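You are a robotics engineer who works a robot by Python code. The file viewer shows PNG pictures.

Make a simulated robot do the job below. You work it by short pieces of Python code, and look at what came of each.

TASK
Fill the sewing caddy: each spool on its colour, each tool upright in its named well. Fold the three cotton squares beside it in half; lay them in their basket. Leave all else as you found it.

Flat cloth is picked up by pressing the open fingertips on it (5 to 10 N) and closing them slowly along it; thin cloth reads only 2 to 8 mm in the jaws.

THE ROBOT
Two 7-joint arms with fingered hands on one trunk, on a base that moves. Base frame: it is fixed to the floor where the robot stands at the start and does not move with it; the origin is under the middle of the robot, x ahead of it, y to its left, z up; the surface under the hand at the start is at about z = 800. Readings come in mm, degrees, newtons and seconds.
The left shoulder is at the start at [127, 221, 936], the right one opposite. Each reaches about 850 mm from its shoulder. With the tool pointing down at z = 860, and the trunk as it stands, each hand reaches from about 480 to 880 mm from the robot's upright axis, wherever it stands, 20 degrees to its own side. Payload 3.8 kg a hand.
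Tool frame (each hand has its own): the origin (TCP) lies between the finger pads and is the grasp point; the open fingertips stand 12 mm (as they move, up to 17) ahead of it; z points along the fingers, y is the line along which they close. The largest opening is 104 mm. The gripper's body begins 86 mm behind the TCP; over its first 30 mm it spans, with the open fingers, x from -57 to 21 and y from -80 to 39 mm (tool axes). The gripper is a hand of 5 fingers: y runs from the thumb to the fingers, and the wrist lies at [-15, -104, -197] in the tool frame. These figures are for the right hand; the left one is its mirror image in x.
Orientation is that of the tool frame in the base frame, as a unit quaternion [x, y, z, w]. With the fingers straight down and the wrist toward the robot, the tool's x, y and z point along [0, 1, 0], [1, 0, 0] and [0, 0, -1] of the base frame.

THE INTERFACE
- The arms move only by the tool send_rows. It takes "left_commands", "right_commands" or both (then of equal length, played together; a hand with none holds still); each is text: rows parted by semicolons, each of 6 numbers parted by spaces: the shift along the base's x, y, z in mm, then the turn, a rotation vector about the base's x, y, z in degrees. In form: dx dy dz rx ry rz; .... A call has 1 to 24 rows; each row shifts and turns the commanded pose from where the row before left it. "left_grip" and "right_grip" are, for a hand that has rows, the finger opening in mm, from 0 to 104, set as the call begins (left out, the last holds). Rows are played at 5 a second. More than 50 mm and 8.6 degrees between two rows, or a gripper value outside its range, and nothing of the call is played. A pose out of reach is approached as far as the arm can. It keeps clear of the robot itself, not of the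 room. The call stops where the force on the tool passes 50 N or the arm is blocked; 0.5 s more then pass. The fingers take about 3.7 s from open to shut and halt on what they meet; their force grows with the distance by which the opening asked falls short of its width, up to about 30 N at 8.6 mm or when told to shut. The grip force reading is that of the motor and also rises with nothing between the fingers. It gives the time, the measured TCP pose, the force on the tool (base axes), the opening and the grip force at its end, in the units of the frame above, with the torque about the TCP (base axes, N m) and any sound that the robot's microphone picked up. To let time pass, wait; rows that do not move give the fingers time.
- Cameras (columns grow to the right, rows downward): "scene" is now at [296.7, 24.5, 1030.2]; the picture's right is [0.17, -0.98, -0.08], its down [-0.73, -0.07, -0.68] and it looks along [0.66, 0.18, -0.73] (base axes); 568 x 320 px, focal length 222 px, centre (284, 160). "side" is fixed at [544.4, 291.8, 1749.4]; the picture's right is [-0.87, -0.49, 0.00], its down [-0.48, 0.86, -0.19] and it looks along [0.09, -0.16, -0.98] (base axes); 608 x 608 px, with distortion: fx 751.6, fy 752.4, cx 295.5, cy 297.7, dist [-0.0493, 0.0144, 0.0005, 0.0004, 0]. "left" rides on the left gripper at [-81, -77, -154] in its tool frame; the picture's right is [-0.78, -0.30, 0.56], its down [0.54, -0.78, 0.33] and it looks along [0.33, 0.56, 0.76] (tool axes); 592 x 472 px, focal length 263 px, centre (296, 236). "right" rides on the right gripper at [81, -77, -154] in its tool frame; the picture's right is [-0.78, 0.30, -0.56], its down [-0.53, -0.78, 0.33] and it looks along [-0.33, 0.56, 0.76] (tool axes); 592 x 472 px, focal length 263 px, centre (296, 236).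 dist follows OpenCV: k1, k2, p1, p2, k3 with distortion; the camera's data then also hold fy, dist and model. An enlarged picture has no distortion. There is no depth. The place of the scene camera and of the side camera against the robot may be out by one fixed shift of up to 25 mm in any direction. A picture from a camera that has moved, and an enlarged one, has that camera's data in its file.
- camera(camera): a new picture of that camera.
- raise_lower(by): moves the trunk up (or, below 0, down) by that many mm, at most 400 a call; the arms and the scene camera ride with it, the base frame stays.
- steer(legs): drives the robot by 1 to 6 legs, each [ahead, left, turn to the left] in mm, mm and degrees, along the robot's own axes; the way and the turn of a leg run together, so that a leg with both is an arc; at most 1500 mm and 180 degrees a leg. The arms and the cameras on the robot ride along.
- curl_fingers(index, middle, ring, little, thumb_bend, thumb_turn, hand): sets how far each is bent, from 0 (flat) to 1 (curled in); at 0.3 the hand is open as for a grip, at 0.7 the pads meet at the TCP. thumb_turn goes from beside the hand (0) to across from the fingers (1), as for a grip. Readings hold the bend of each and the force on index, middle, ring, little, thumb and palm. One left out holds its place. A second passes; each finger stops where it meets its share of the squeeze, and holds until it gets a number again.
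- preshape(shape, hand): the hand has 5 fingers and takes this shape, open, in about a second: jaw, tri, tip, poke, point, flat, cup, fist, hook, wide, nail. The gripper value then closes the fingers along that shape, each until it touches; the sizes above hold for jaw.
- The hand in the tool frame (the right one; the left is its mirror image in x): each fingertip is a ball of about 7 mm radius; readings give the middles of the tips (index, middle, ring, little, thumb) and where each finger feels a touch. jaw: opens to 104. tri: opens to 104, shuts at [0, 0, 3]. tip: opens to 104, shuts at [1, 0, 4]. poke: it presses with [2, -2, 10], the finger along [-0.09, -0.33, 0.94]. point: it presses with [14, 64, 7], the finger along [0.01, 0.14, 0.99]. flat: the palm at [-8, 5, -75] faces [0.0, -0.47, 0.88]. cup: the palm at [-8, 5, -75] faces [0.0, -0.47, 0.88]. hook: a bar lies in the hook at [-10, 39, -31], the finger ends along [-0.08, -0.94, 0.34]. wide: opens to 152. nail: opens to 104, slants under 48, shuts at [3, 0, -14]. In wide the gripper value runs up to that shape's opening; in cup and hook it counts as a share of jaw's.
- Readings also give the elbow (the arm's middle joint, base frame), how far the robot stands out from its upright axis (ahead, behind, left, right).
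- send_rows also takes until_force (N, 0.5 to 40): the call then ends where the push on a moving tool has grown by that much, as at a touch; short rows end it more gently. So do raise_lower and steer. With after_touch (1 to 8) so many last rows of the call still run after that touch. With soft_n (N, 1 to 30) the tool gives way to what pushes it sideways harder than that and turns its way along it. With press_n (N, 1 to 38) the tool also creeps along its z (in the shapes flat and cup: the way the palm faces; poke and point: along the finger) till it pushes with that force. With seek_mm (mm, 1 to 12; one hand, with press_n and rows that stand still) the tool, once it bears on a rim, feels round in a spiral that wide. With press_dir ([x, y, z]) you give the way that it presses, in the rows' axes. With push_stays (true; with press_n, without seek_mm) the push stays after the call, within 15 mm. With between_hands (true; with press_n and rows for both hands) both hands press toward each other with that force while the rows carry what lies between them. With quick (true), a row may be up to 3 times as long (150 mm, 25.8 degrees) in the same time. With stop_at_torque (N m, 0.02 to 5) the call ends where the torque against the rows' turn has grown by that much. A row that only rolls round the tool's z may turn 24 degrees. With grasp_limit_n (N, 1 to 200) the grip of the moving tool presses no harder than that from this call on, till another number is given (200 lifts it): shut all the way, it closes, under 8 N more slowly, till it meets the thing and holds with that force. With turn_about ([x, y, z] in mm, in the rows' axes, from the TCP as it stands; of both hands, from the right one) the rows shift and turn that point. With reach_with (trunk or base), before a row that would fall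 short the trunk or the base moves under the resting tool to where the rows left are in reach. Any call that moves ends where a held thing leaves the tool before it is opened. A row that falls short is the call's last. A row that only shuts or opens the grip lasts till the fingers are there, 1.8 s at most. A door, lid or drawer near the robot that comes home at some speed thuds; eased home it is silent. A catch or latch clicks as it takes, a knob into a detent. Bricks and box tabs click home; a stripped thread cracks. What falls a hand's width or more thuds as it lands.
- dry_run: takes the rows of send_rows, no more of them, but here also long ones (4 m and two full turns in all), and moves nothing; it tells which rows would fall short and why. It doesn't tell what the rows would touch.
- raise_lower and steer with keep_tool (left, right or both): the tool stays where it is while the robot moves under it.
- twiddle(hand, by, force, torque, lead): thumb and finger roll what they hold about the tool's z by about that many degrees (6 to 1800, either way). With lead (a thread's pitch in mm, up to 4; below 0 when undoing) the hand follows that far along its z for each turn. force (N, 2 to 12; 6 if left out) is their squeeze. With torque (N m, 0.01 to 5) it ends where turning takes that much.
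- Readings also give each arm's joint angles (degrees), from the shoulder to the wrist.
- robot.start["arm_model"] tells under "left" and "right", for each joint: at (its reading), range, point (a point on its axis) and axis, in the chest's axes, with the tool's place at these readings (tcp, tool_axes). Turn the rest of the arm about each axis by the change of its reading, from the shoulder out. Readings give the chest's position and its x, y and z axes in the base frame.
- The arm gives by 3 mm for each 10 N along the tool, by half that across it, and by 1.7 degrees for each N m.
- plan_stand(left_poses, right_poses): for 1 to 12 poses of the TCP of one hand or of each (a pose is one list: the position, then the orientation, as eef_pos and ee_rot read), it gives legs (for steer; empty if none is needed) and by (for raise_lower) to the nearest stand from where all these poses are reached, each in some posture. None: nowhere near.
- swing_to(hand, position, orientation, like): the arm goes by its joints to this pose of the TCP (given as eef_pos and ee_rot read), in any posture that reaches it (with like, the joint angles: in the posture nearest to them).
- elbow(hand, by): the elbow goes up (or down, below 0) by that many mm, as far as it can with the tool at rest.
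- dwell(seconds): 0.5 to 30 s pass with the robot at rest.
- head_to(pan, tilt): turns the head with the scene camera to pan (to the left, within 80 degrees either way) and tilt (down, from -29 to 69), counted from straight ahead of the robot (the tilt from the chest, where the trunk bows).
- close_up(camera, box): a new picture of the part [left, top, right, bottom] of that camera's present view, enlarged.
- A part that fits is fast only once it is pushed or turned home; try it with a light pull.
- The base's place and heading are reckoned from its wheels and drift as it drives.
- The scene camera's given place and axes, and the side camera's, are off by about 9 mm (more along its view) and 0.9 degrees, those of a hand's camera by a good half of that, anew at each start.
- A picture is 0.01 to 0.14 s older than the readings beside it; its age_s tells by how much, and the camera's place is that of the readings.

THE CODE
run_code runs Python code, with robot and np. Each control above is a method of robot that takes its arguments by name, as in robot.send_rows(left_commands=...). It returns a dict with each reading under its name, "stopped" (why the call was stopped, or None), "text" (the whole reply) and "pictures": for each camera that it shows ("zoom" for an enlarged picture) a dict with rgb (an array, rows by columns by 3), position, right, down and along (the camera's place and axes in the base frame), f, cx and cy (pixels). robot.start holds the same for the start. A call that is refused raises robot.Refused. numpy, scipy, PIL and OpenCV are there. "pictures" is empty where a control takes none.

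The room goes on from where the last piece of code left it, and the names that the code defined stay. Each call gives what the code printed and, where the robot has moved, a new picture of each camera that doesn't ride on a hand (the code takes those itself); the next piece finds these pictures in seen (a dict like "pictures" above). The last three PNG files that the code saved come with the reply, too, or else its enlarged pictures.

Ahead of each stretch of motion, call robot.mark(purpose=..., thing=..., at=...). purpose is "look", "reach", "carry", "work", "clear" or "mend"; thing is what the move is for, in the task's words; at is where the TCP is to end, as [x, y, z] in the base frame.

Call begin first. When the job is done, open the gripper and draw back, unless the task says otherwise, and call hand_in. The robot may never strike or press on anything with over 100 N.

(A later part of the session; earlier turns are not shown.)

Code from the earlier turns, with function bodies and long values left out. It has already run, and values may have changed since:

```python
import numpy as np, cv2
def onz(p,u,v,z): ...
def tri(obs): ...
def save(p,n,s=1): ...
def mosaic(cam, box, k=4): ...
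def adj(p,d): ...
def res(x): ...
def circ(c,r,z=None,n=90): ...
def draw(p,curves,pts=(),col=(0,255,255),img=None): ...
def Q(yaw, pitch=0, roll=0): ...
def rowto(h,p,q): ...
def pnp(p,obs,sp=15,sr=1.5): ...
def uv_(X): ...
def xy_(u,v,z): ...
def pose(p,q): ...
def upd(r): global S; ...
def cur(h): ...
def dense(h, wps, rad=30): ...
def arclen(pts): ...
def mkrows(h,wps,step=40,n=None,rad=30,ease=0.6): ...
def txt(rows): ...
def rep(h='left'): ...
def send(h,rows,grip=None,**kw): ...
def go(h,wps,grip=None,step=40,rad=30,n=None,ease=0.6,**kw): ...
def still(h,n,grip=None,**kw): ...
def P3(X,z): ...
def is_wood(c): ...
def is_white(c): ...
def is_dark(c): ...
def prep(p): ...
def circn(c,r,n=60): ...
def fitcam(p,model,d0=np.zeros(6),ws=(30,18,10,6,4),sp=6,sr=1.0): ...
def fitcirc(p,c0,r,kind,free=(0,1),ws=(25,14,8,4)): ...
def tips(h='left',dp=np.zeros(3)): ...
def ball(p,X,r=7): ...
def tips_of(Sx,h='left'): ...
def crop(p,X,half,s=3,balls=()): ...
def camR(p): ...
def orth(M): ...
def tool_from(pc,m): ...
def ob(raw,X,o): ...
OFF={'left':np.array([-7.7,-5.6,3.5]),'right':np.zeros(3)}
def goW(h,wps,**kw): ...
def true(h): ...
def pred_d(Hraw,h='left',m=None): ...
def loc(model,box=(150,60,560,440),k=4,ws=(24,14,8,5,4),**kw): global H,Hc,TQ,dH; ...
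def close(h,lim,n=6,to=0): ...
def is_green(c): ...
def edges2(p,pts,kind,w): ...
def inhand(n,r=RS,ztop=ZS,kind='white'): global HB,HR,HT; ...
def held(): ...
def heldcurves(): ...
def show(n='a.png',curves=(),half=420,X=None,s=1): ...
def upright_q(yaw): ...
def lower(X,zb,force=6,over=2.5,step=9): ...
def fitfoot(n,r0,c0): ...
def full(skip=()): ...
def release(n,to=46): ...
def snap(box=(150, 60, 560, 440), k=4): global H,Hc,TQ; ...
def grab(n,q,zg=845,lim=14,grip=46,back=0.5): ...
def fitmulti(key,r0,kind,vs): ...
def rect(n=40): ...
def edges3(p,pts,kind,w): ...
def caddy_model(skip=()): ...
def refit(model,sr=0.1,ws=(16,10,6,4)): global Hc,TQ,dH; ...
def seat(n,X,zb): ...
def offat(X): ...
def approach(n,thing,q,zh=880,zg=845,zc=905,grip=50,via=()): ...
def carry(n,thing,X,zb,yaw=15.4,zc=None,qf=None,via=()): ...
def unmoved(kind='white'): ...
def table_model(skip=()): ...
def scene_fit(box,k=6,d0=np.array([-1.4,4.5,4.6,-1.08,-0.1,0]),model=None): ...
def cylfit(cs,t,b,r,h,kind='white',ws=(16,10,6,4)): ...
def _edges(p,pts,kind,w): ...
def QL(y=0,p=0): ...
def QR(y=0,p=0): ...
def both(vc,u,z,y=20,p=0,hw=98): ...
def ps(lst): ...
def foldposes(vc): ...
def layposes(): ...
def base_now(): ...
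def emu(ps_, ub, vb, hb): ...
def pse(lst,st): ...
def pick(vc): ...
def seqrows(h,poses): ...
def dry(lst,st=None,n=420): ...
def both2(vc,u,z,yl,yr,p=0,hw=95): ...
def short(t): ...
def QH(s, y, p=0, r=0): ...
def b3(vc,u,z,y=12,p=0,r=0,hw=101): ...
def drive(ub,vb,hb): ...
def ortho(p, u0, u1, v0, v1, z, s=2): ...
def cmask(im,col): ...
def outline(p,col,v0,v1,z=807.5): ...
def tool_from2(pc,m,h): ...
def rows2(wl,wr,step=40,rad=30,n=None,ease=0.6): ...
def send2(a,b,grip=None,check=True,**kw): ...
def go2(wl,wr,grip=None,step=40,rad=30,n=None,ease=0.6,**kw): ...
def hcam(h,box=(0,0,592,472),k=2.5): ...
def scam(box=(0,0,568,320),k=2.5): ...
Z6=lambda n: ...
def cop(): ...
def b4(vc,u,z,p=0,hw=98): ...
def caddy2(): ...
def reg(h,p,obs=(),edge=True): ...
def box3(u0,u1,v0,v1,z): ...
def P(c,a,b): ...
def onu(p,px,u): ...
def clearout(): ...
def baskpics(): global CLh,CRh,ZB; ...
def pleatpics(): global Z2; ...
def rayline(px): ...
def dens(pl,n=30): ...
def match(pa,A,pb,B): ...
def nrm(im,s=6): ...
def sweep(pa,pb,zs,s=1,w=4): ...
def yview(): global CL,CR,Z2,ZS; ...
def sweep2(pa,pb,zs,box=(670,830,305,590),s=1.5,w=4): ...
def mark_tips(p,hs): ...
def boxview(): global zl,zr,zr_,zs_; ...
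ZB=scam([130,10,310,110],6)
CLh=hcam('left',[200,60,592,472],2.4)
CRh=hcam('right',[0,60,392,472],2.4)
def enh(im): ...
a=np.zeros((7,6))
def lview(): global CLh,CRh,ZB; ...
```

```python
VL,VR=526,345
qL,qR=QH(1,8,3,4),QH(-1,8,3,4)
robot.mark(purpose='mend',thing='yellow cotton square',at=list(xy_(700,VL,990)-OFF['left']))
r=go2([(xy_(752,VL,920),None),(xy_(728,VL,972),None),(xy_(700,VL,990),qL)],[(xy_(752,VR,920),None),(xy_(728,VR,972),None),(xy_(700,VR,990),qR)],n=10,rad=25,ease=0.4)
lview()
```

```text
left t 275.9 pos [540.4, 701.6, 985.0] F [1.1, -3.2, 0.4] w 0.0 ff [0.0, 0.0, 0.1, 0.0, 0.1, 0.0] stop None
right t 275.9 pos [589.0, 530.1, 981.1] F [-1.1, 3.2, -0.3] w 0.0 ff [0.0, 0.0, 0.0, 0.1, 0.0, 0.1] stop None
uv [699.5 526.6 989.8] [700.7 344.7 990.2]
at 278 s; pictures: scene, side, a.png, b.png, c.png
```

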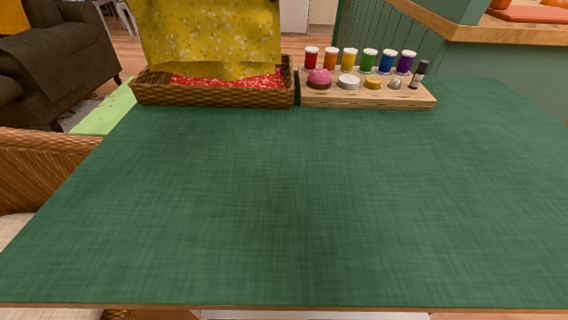

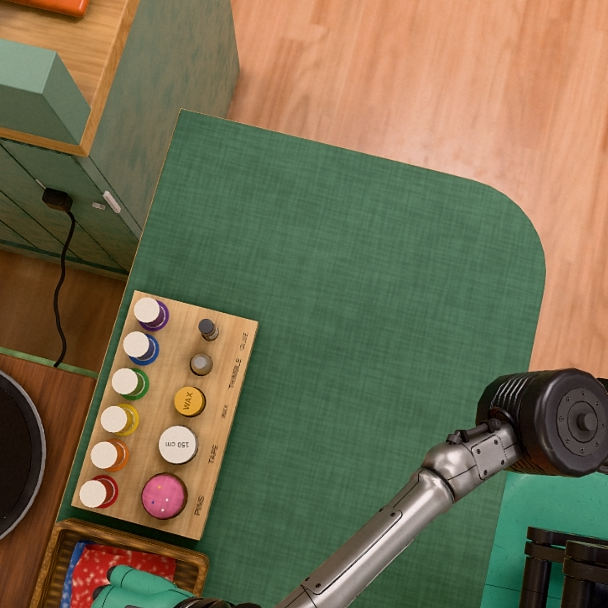

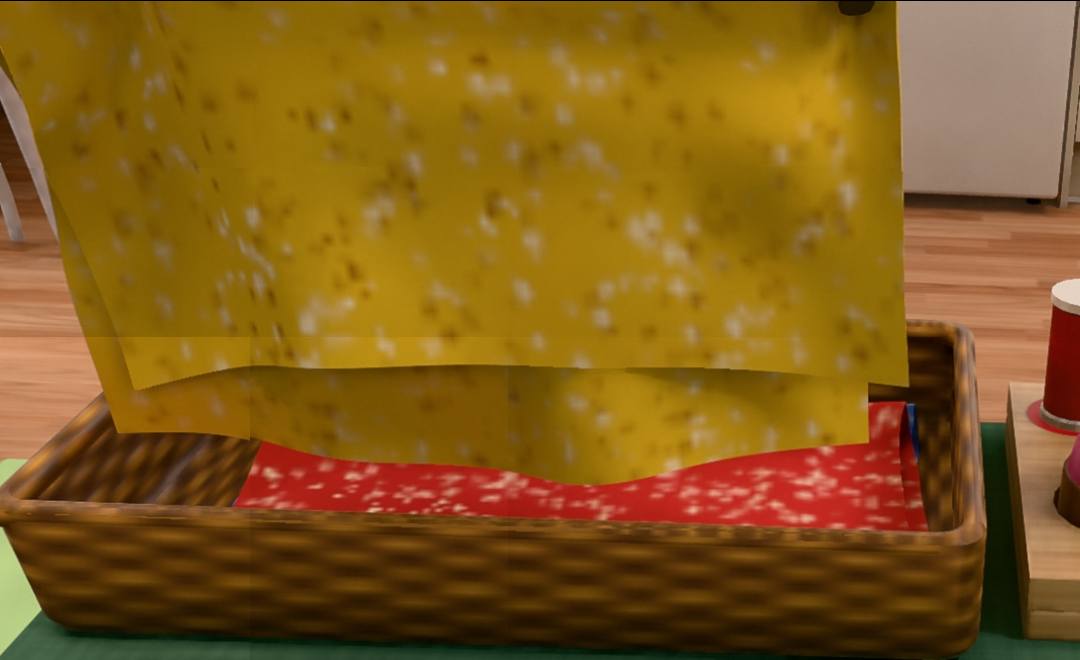

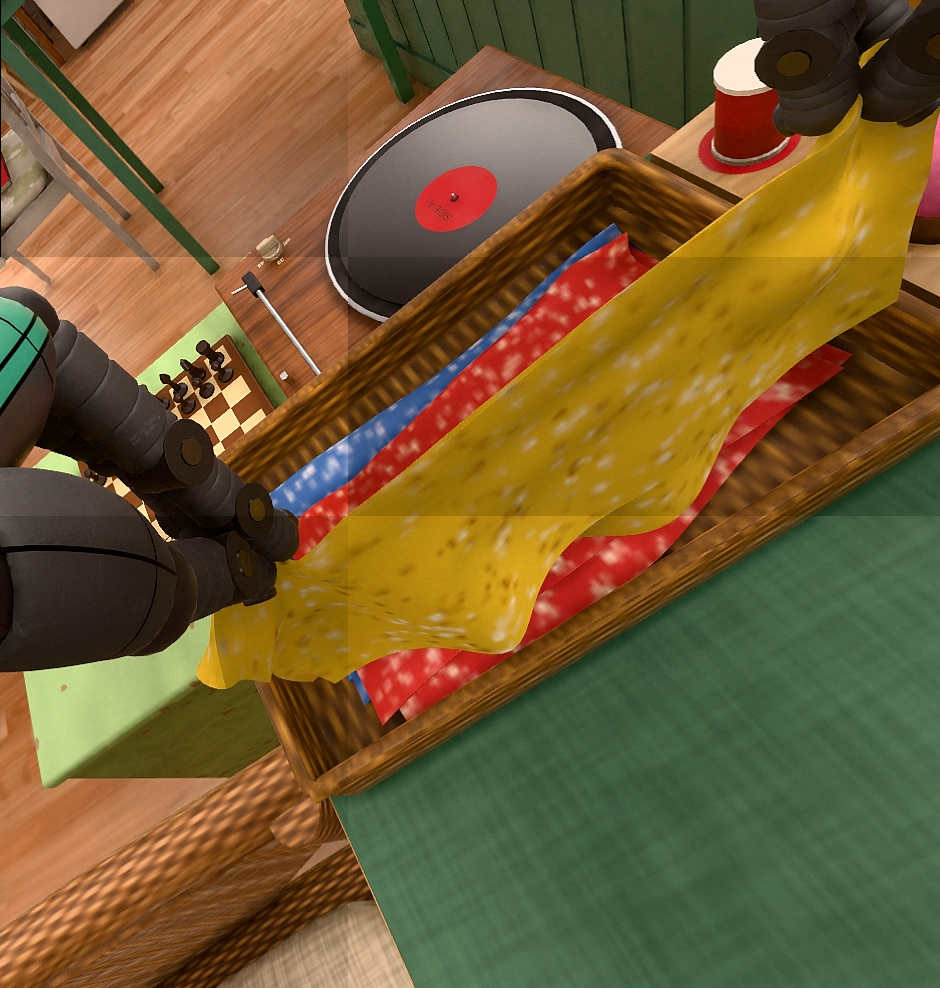

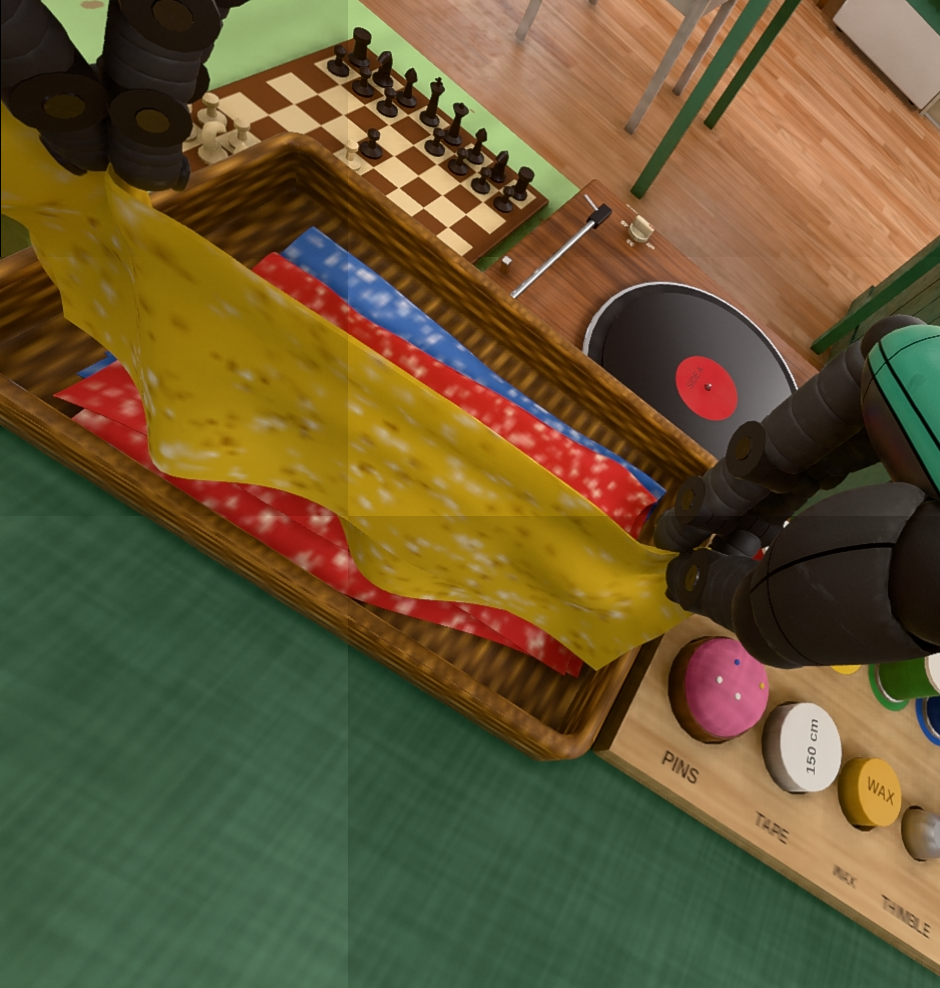

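```python
nS=[(135,390),(250,366),(400,366),(500,365),(600,367),(700,368),(800,374),(908,386)]
nL=[(337,682),(400,650),(460,648),(510,652),(535,600),(560,555),(600,517),(660,505),(700,490),(730,430),(800,360),(897,301)]
print(match(CLh,nL,ZB,nS))
for px in [(118,433),(250,438),(350,459),(500,470),(590,485),(700,462),(868,442)]: print(px,[onu(ZB,px,u)[1:].round() for u in (680,700,720)])
print(match(CLh,[(620,533),(660,530)],ZB,[(350,459),(500,470),(590,485),(700,462)]))
print('lobe',uv_(tri([(CLh,197,675),(ZB,0,45)])[0]))
print('red',[uv_(onz(CLh,*px,819))[:2].round() for px in [(385,724),(407,721),(843,367),(851,354),(625,233)]])
```

```text
[[693.9 557.5 870.9   0.1]
 [687.8 525.1 880.3   0.3]
 [674.8 504.2 887.3   0.3]
 [663.8 490.5 892.1   0. ]
 [673.8 473.4 888.9   0.2]
 [682.2 456.8 886.4   0.1]
 [685.6 437.6 885.8   0.1]
 [677.  421.8 889.5   0. ]
 [673.6 410.4 891.1   0.1]
 [684.9 388.6 887.3   0. ]
 [692.  356.  883.8   0.1]
 [690.4 324.3 882.4   0.4]]
(118, 433) [array([561., 863.]), array([573., 854.]), array([585., 845.])]
(250, 438) [array([522., 863.]), array([532., 854.]), array([542., 845.])]
(350, 459) [array([493., 858.]), array([502., 848.]), array([511., 839.])]
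(500, 470) [array([449., 856.]), array([455., 847.]), array([461., 837.])]
(590, 485) [array([422., 852.]), array([427., 843.]), array([432., 833.])]
(700, 462) [array([387., 861.]), array([390., 852.]), array([394., 842.])]
(868, 442) [array([336., 869.]), array([337., 860.]), array([337., 851.])]
[[687.1 431.8 850.1   0.1]
 [679.3 421.4 852.9   0.2]]
lobe [693.  563.9 959.5]
red [array([683., 563.]), array([679., 553.]), array([701., 320.]), array([703., 314.]), array([816., 319.])]
at 278 s; pictures: none, as the robot has not moved
```

```python
VL,VR=525.5,345.5
robot.mark(purpose='carry',thing='yellow cotton square',at=list(xy_(697,VL,925)-OFF['left']))
r=go2([(xy_(680,VL,966),None),(xy_(716,VL,944),None),(xy_(697,VL,940),None),(xy_(697,VL,925),None)],[(xy_(680,VR,960),None),(xy_(716,VR,936),None),(xy_(700,VR,931),None),(xy_(700,VR,917),None)],n=14,rad=7,ease=0.3)
lview()
```

```text
left t 281.3 pos [538.2, 700.1, 920.0] F [0.6, -2.7, 0.5] w 0.0 ff [0.1, 0.1, 0.0, 0.1, 0.1, 0.0] stop None
right t 281.3 pos [588.1, 530.4, 907.1] F [-0.8, 2.5, -0.1] w 0.0 ff [0.0, 0.1, 0.0, 0.0, 0.0, 0.0] stop None
uv [697.  525.7 924.8] [699.9 345.2 916.2]
at 281 s; pictures: scene, side, a.png, b.png, c.png
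```

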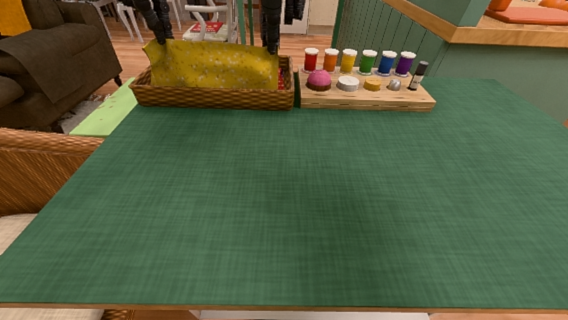

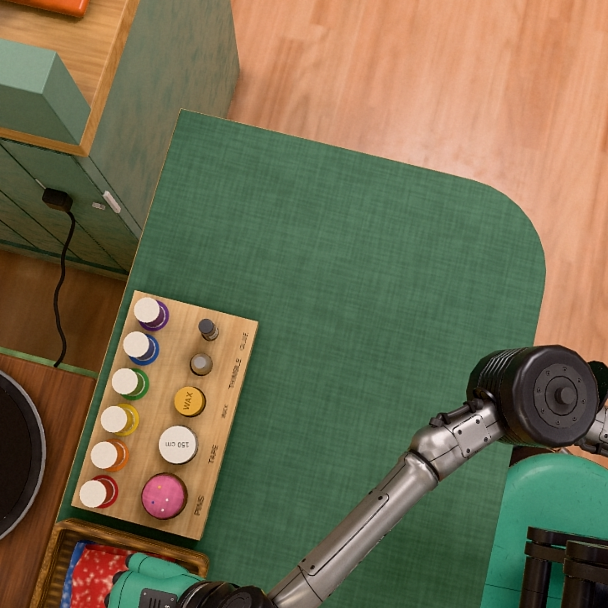

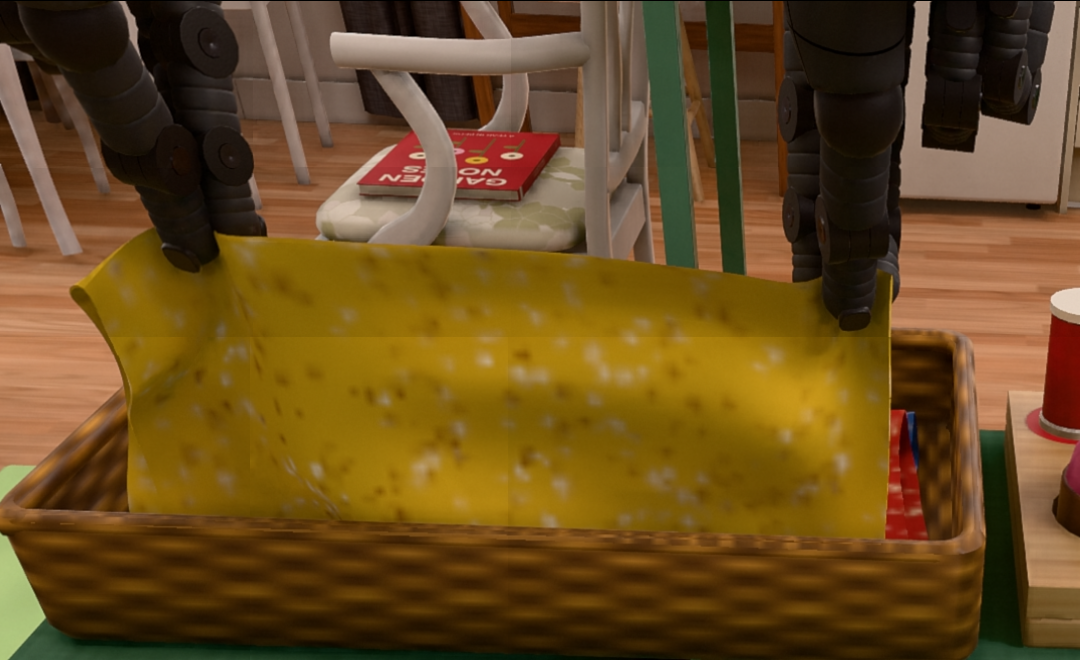

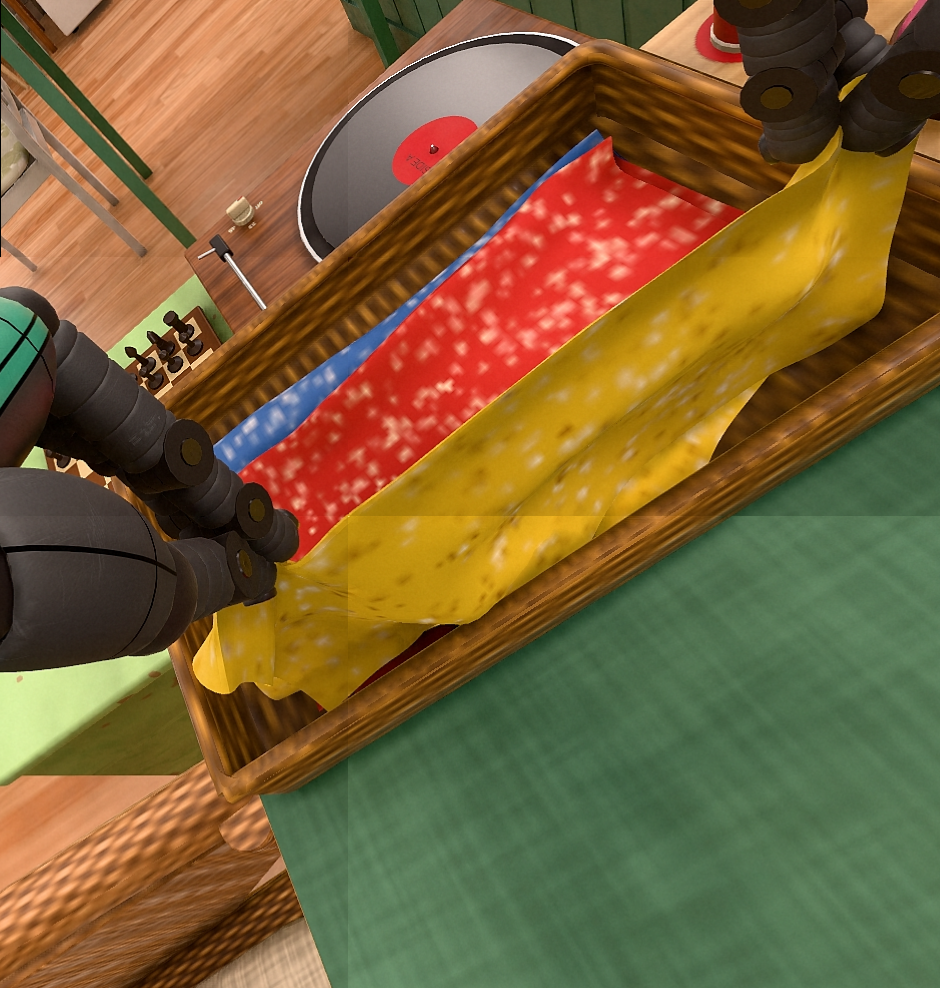

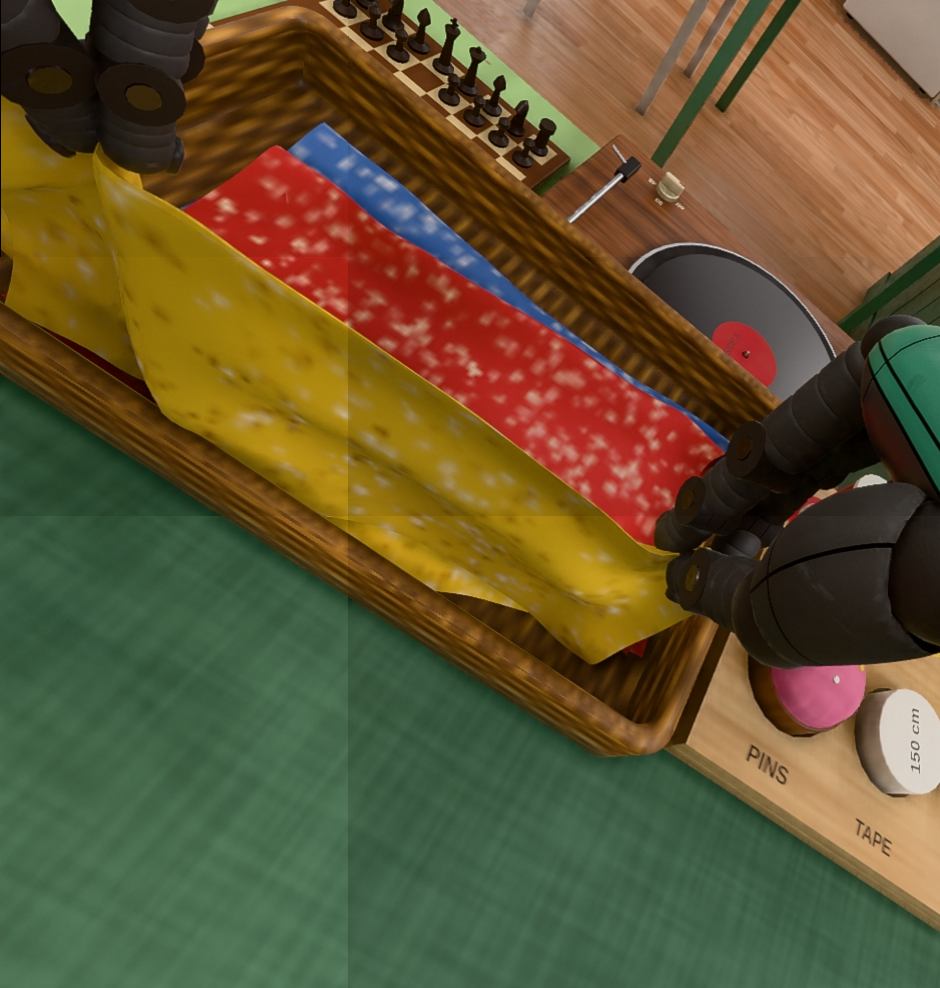

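```python
qL,qR=QH(1,8,2,4),QH(-1,8,2,4)
robot.mark(purpose='carry',thing='yellow cotton square',at=list(xy_(781,VL,848)-OFF['left']))
r=go2([(xy_(734,VL,907),None),(xy_(766,VL,874),None),(xy_(781,VL,848),qL)],[(xy_(734,VR,901),None),(xy_(761,VR,872),None),(xy_(774,VR,848),qR)],n=11,rad=15,ease=0.3)
lview()
```

```text
left t 283.9 pos [620.1, 722.1, 842.9] F [0.7, -2.2, 0.4] w 0.0 ff [0.0, 0.0, 0.1, 0.0, 0.1, 0.0] stop None
right t 283.9 pos [659.5, 549.6, 839.1] F [-0.4, 2.2, -0.1] w 0.0 ff [0.0, 0.0, 0.1, 0.1, 0.0, 0.0] stop None
uv [781.8 525.2 847.7] [773.9 344.8 848.2]
at 284 s; pictures: scene, side, a.png, b.png, c.png
```

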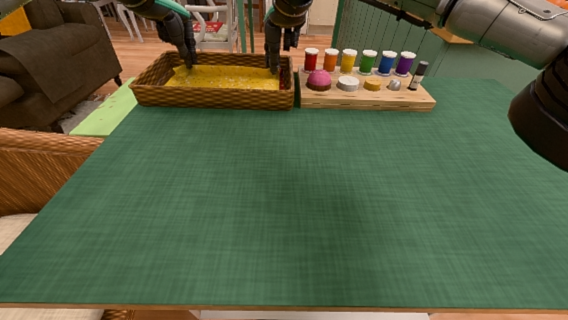

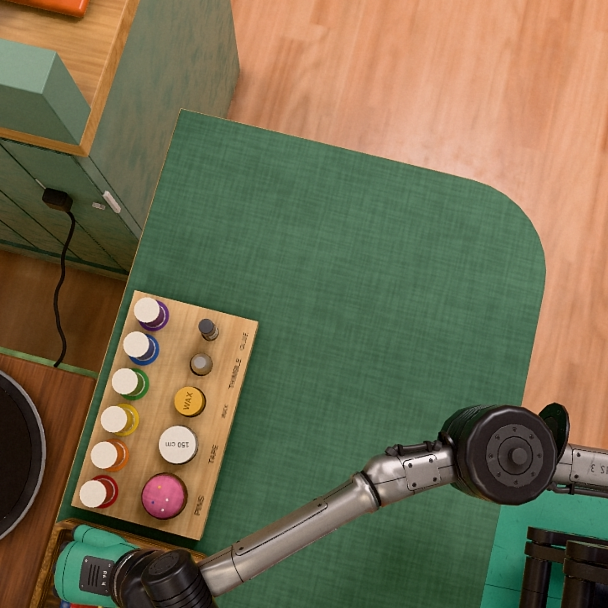

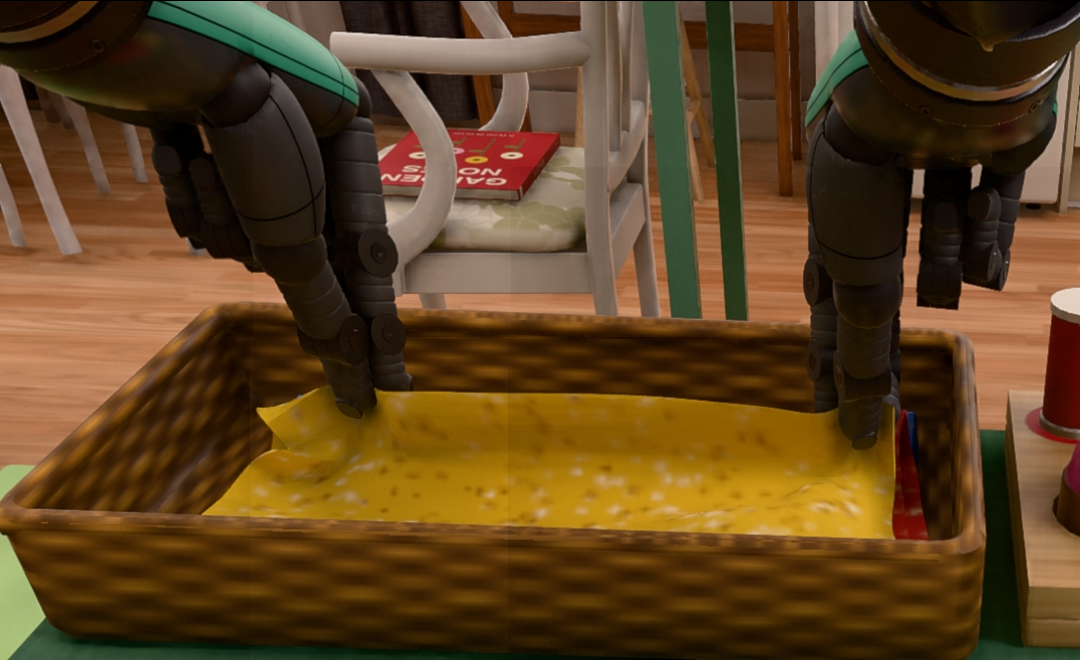

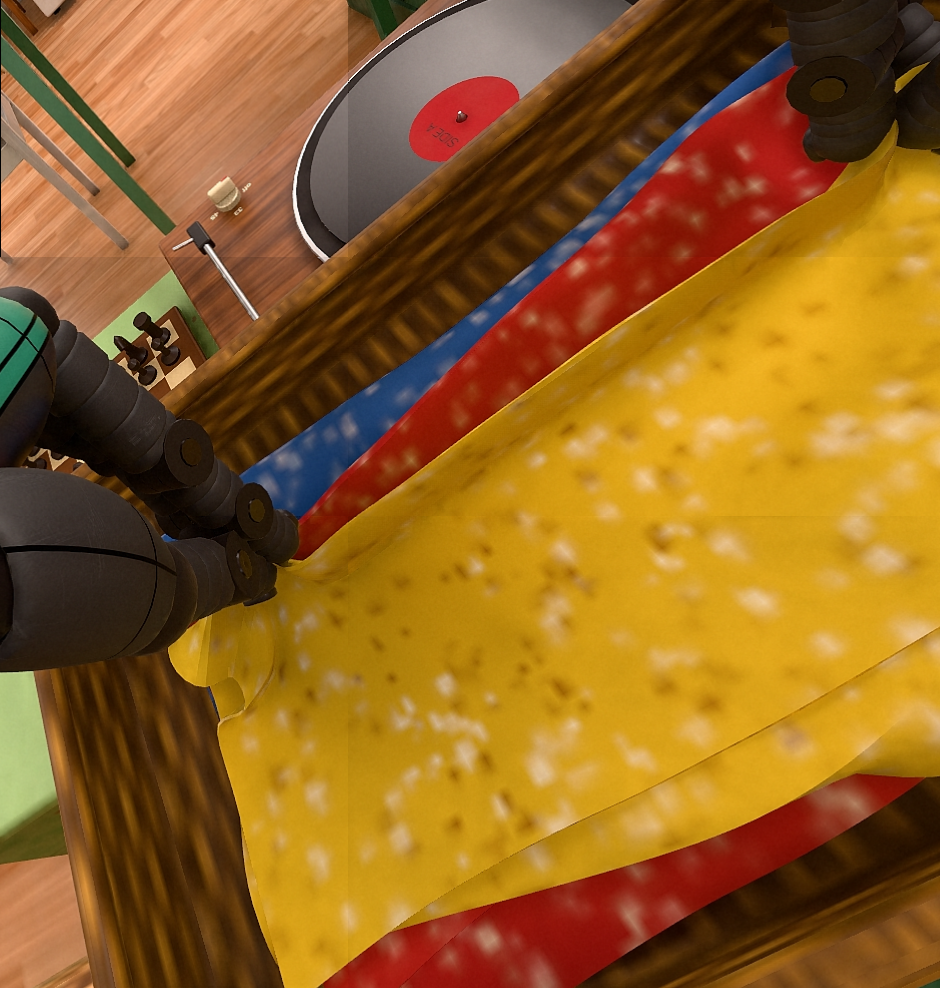

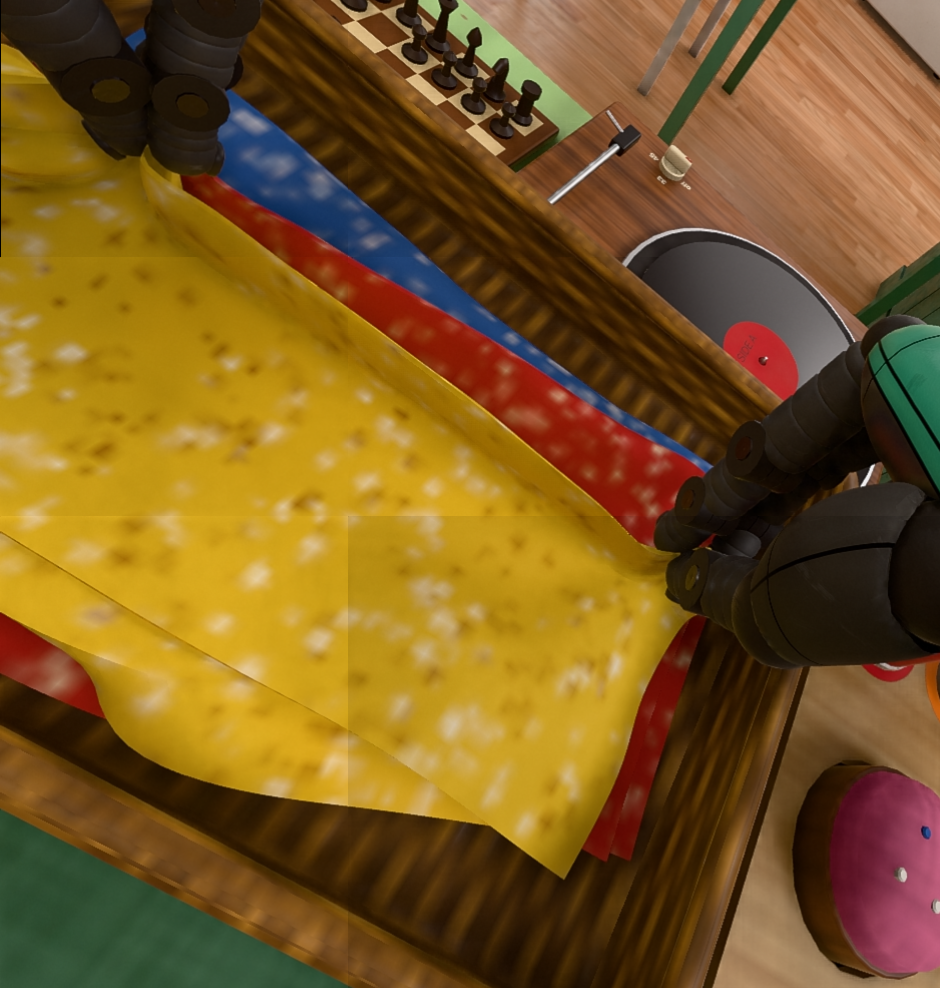

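```python
za=hcam('left',[340,340,592,472],5); save(za,'a.png'); zb=hcam('right',[0,290,160,410],7); save(zb,'b.png')
print('low L',[uv_(onz(CLh,*px,821))[:2].round() for px in [(400,928),(600,872),(760,820),(850,775),(939,777)]])
print('low R',[uv_(onz(CRh,*px,819))[:2].round() for px in [(0,612),(80,660),(105,718),(170,772),(300,803),(490,825)]])
print('top',[uv_(onz(CLh,*px,823))[:2].round() for px in [(287,987),(400,928),(600,812),(939,627)]],[uv_(onz(CRh,*px,823))[:2].round() for px in [(250,678),(490,825),(565,878)]])
zc=hcam('left',[255,300,335,400],9); save(zc,'c.png')
```

```text
low L [array([696., 539.]), array([688., 494.]), array([684., 463.]), array([684., 446.]), array([679., 436.])]
low R [array([682., 465.]), array([682., 447.]), array([676., 436.]), array([674., 419.]), array([679., 394.]), array([694., 353.])]
top [array([697., 569.]), array([696., 538.]), array([697., 487.]), array([696., 417.])] [array([694., 419.]), array([693., 354.]), array([692., 331.])]
at 284 s; pictures: a.png, b.png, c.png
```

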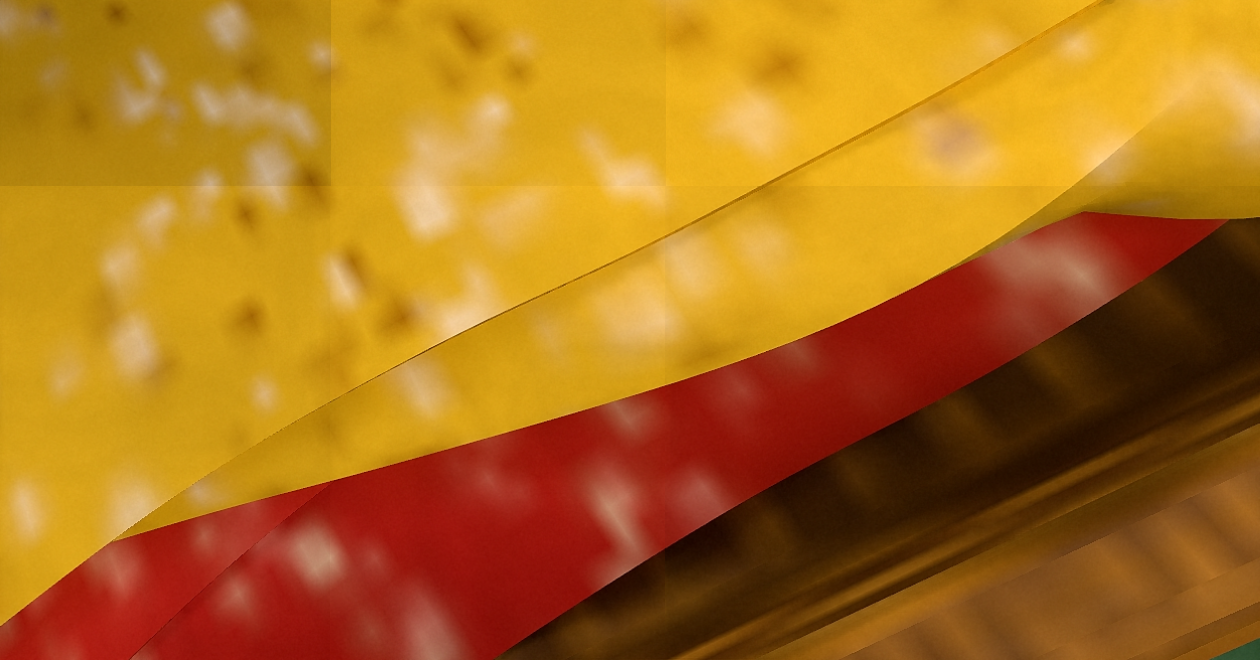

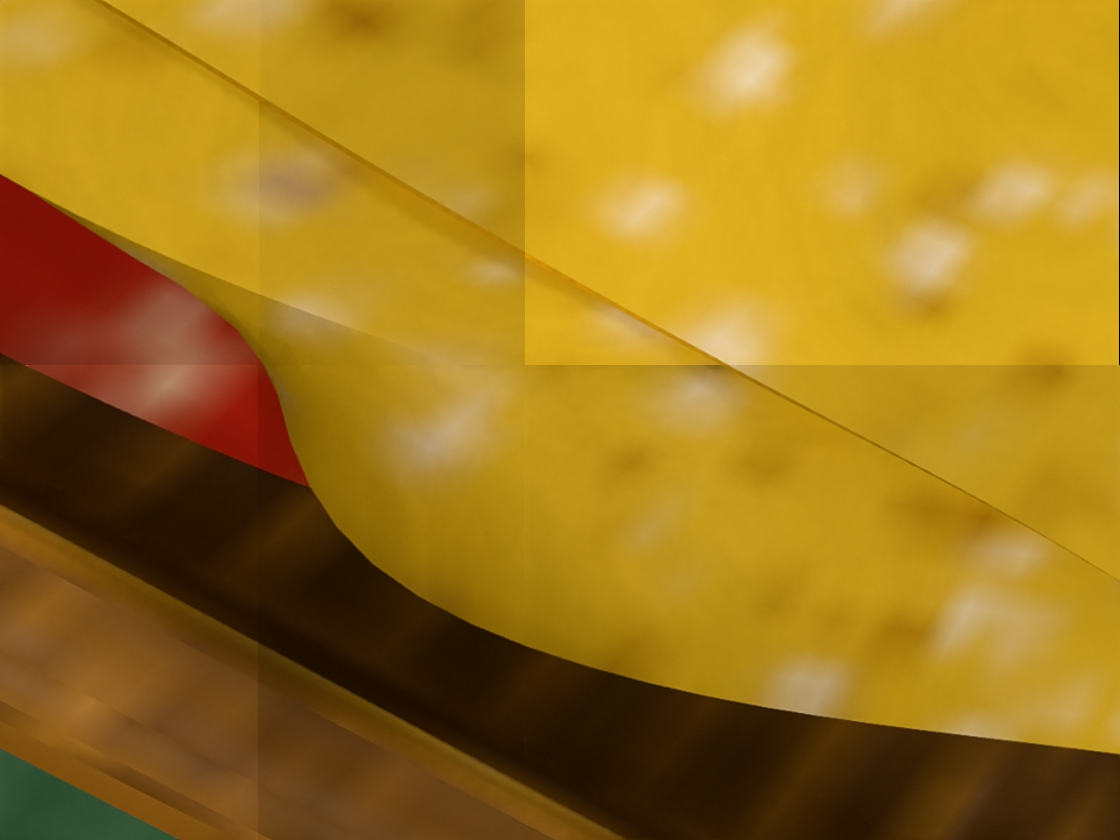

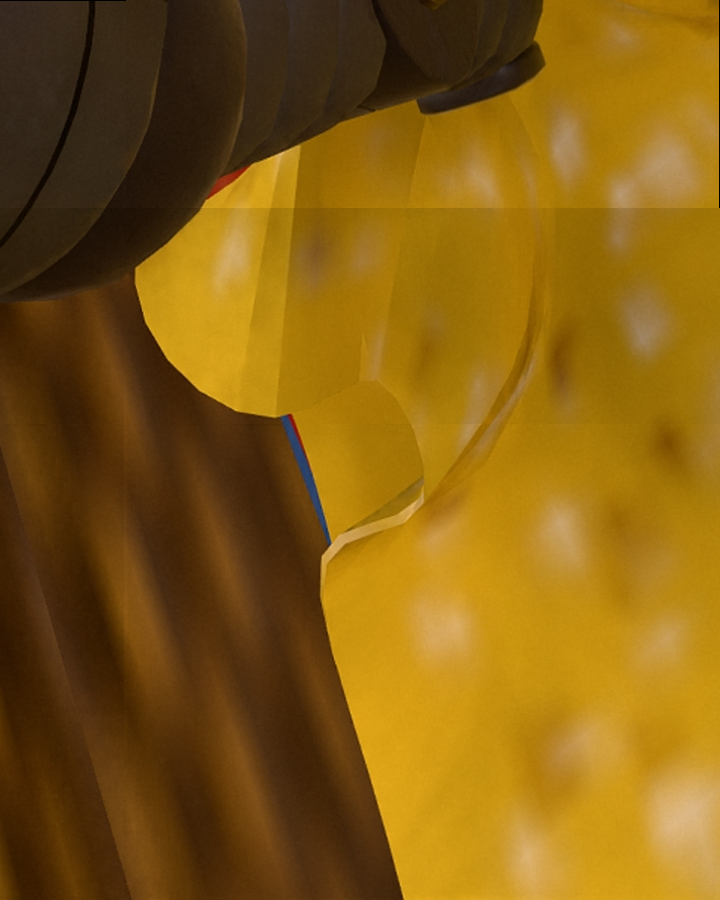

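```python
robot.mark(purpose='mend',thing='yellow cotton square',at=list(xy_(795,VL,848)-OFF['left']))
path=[(752,925),(705,992),(645,1000),(606,968),(665,957),(718,933),(752,904),(780,873),(795,848)]
dz=[0,2,3,4,4,3,2,1,0]
qL,qR=QH(1,8,5,4),QH(-1,8,5,4)
wl=[(xy_(u,VL,z),None) for u,z in path]; wr=[(xy_(u,VR,z-d),None) for (u,z),d in zip(path,dz)]; wl[-1]=(wl[-1][0],qL); wr[-1]=(wr[-1][0],qR)
r=go2(wl,wr,n=24,rad=18,ease=0.3)
lview()
```

```text
left t 289.2 pos [632.8, 725.4, 843.4] F [0.7, -1.6, 0.4] w 0.0 ff [0.0, 0.0, 0.0, 0.1, 0.1, 0.1] stop None
right t 289.2 pos [679.4, 556.1, 839.2] F [-0.4, 1.9, -0.2] w 0.0 ff [0.1, 0.1, 0.0, 0.1, 0.0, 0.0] stop None
uv [794.9 525.  848.2] [794.8 345.7 848.3]
at 289 s; pictures: scene, side, a.png, b.png, c.png
```

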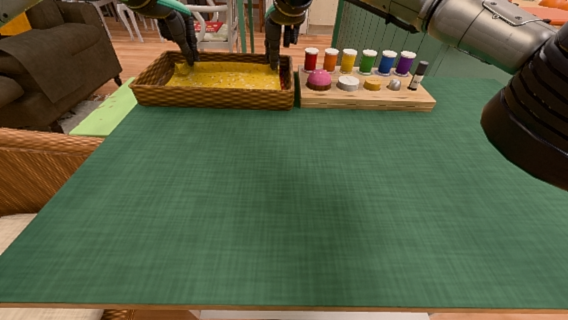

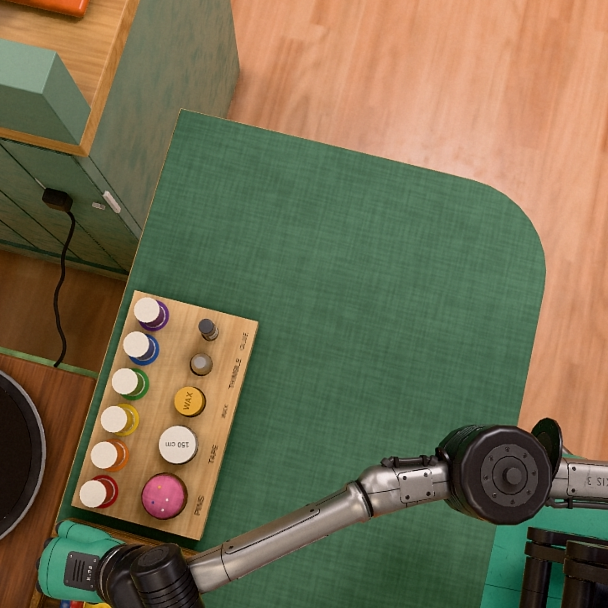

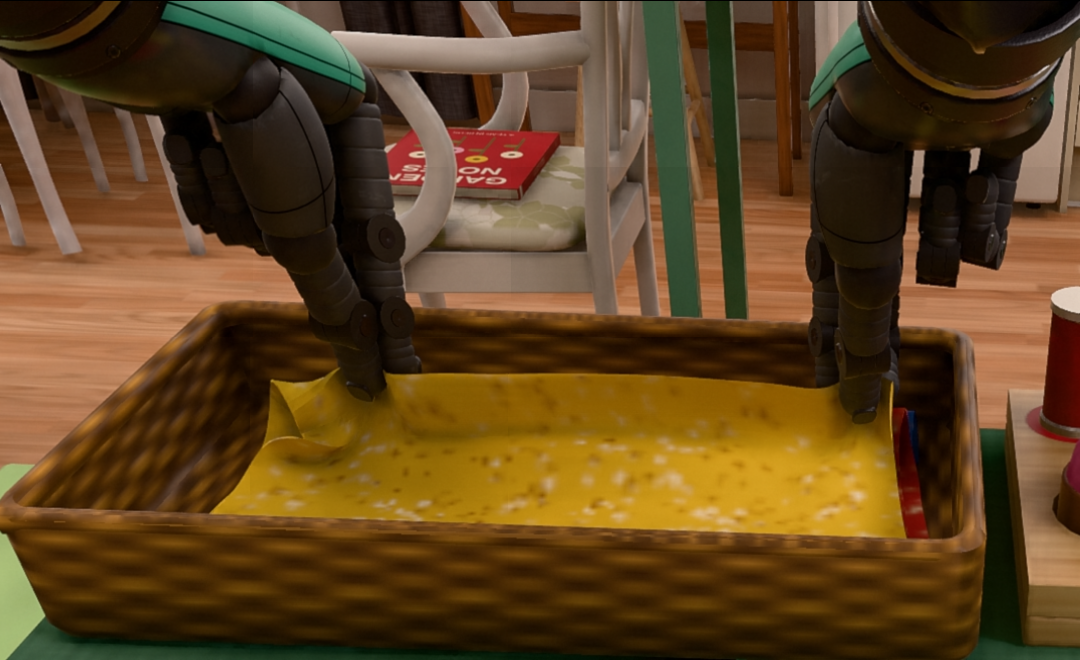

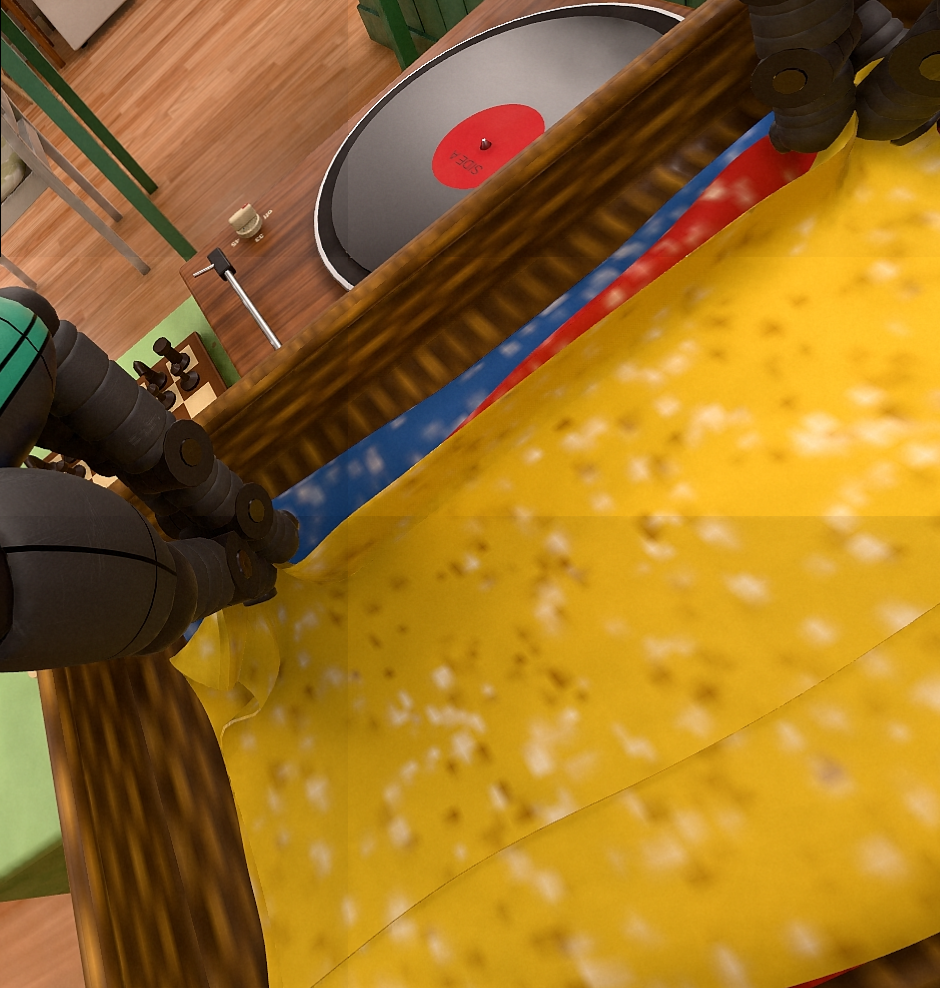

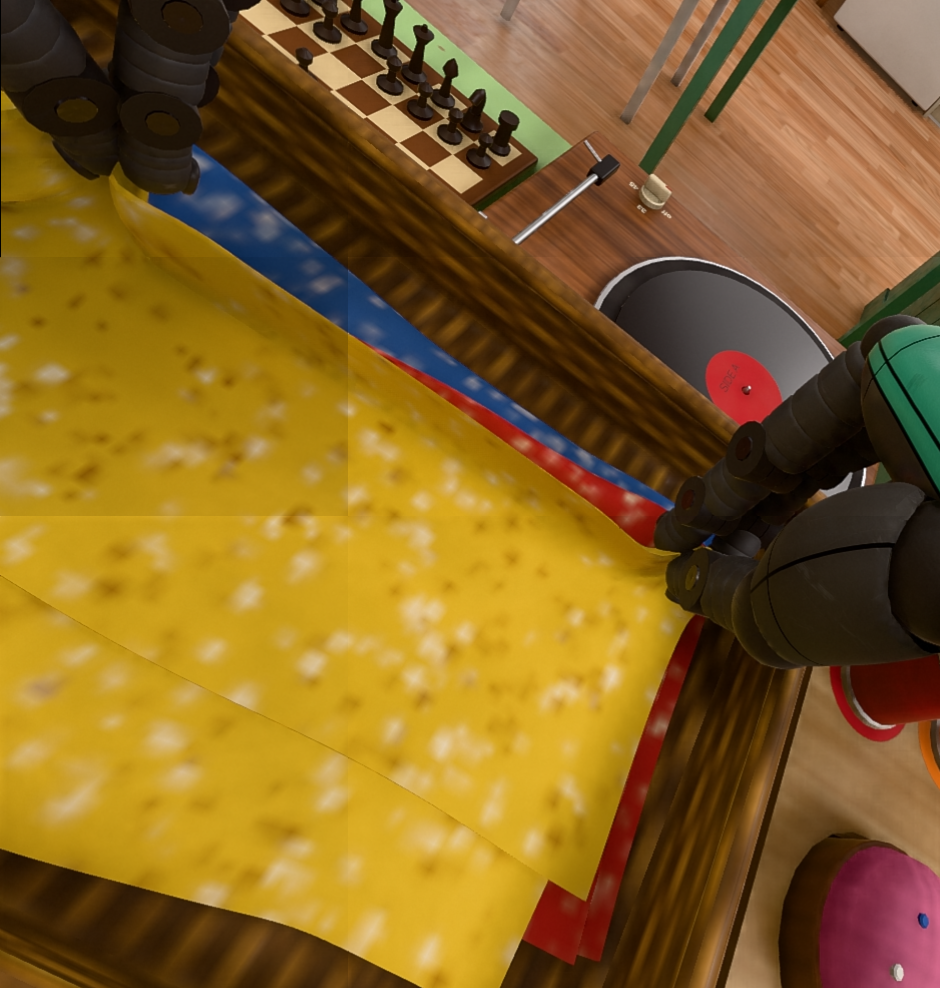

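```python
print('top',[uv_(onz(CLh,*px,823))[:2].round() for px in [(312,987),(500,850),(700,750),(939,603)]],[uv_(onz(CRh,*px,823))[:2].round() for px in [(250,710),(450,815),(586,901)]])
print('low',[uv_(onz(CLh,*px,819))[:2].round() for px in [(795,987),(939,933)]],[uv_(onz(CRh,*px,817))[:2].round() for px in [(0,850),(250,917),(420,987),(499,987)]])
robot.mark(purpose='mend',thing='yellow cotton square',at=list(xy_(699,VL,938)-OFF['left']))
r=go2([(xy_(772,VL,872),None),(xy_(744,VL,900),None),(xy_(717,VL,927),None),(xy_(699,VL,938),None)],[(xy_(772,VR,871),None),(xy_(745,VR,898),None),(xy_(719,VR,923),None),(xy_(702,VR,933),None)],n=10,rad=15,ease=0.3)
lview()
```

```text
top [array([709., 561.]), array([713., 508.]), array([712., 464.]), array([713., 415.])] [array([711., 416.]), array([713., 366.]), array([712., 326.])]
low [array([679., 477.]), array([677., 454.])] [array([676., 433.]), array([682., 389.]), array([685., 351.]), array([691., 334.])]
left t 291.6 pos [539.7, 700.5, 934.2] F [0.8, -2.2, 0.6] w 0.0 ff [0.1, 0.1, 0.0, 0.0, 0.1, 0.0] stop None
right t 291.6 pos [590.3, 531.5, 924.5] F [-0.3, 2.7, 0.0] w 0.0 ff [0.0, 0.1, 0.0, 0.0, 0.0, 0.0] stop None
uv [698.5 525.7 939. ] [702.3 345.7 933.6]
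at 292 s; pictures: scene, side, a.png, b.png, c.png
```

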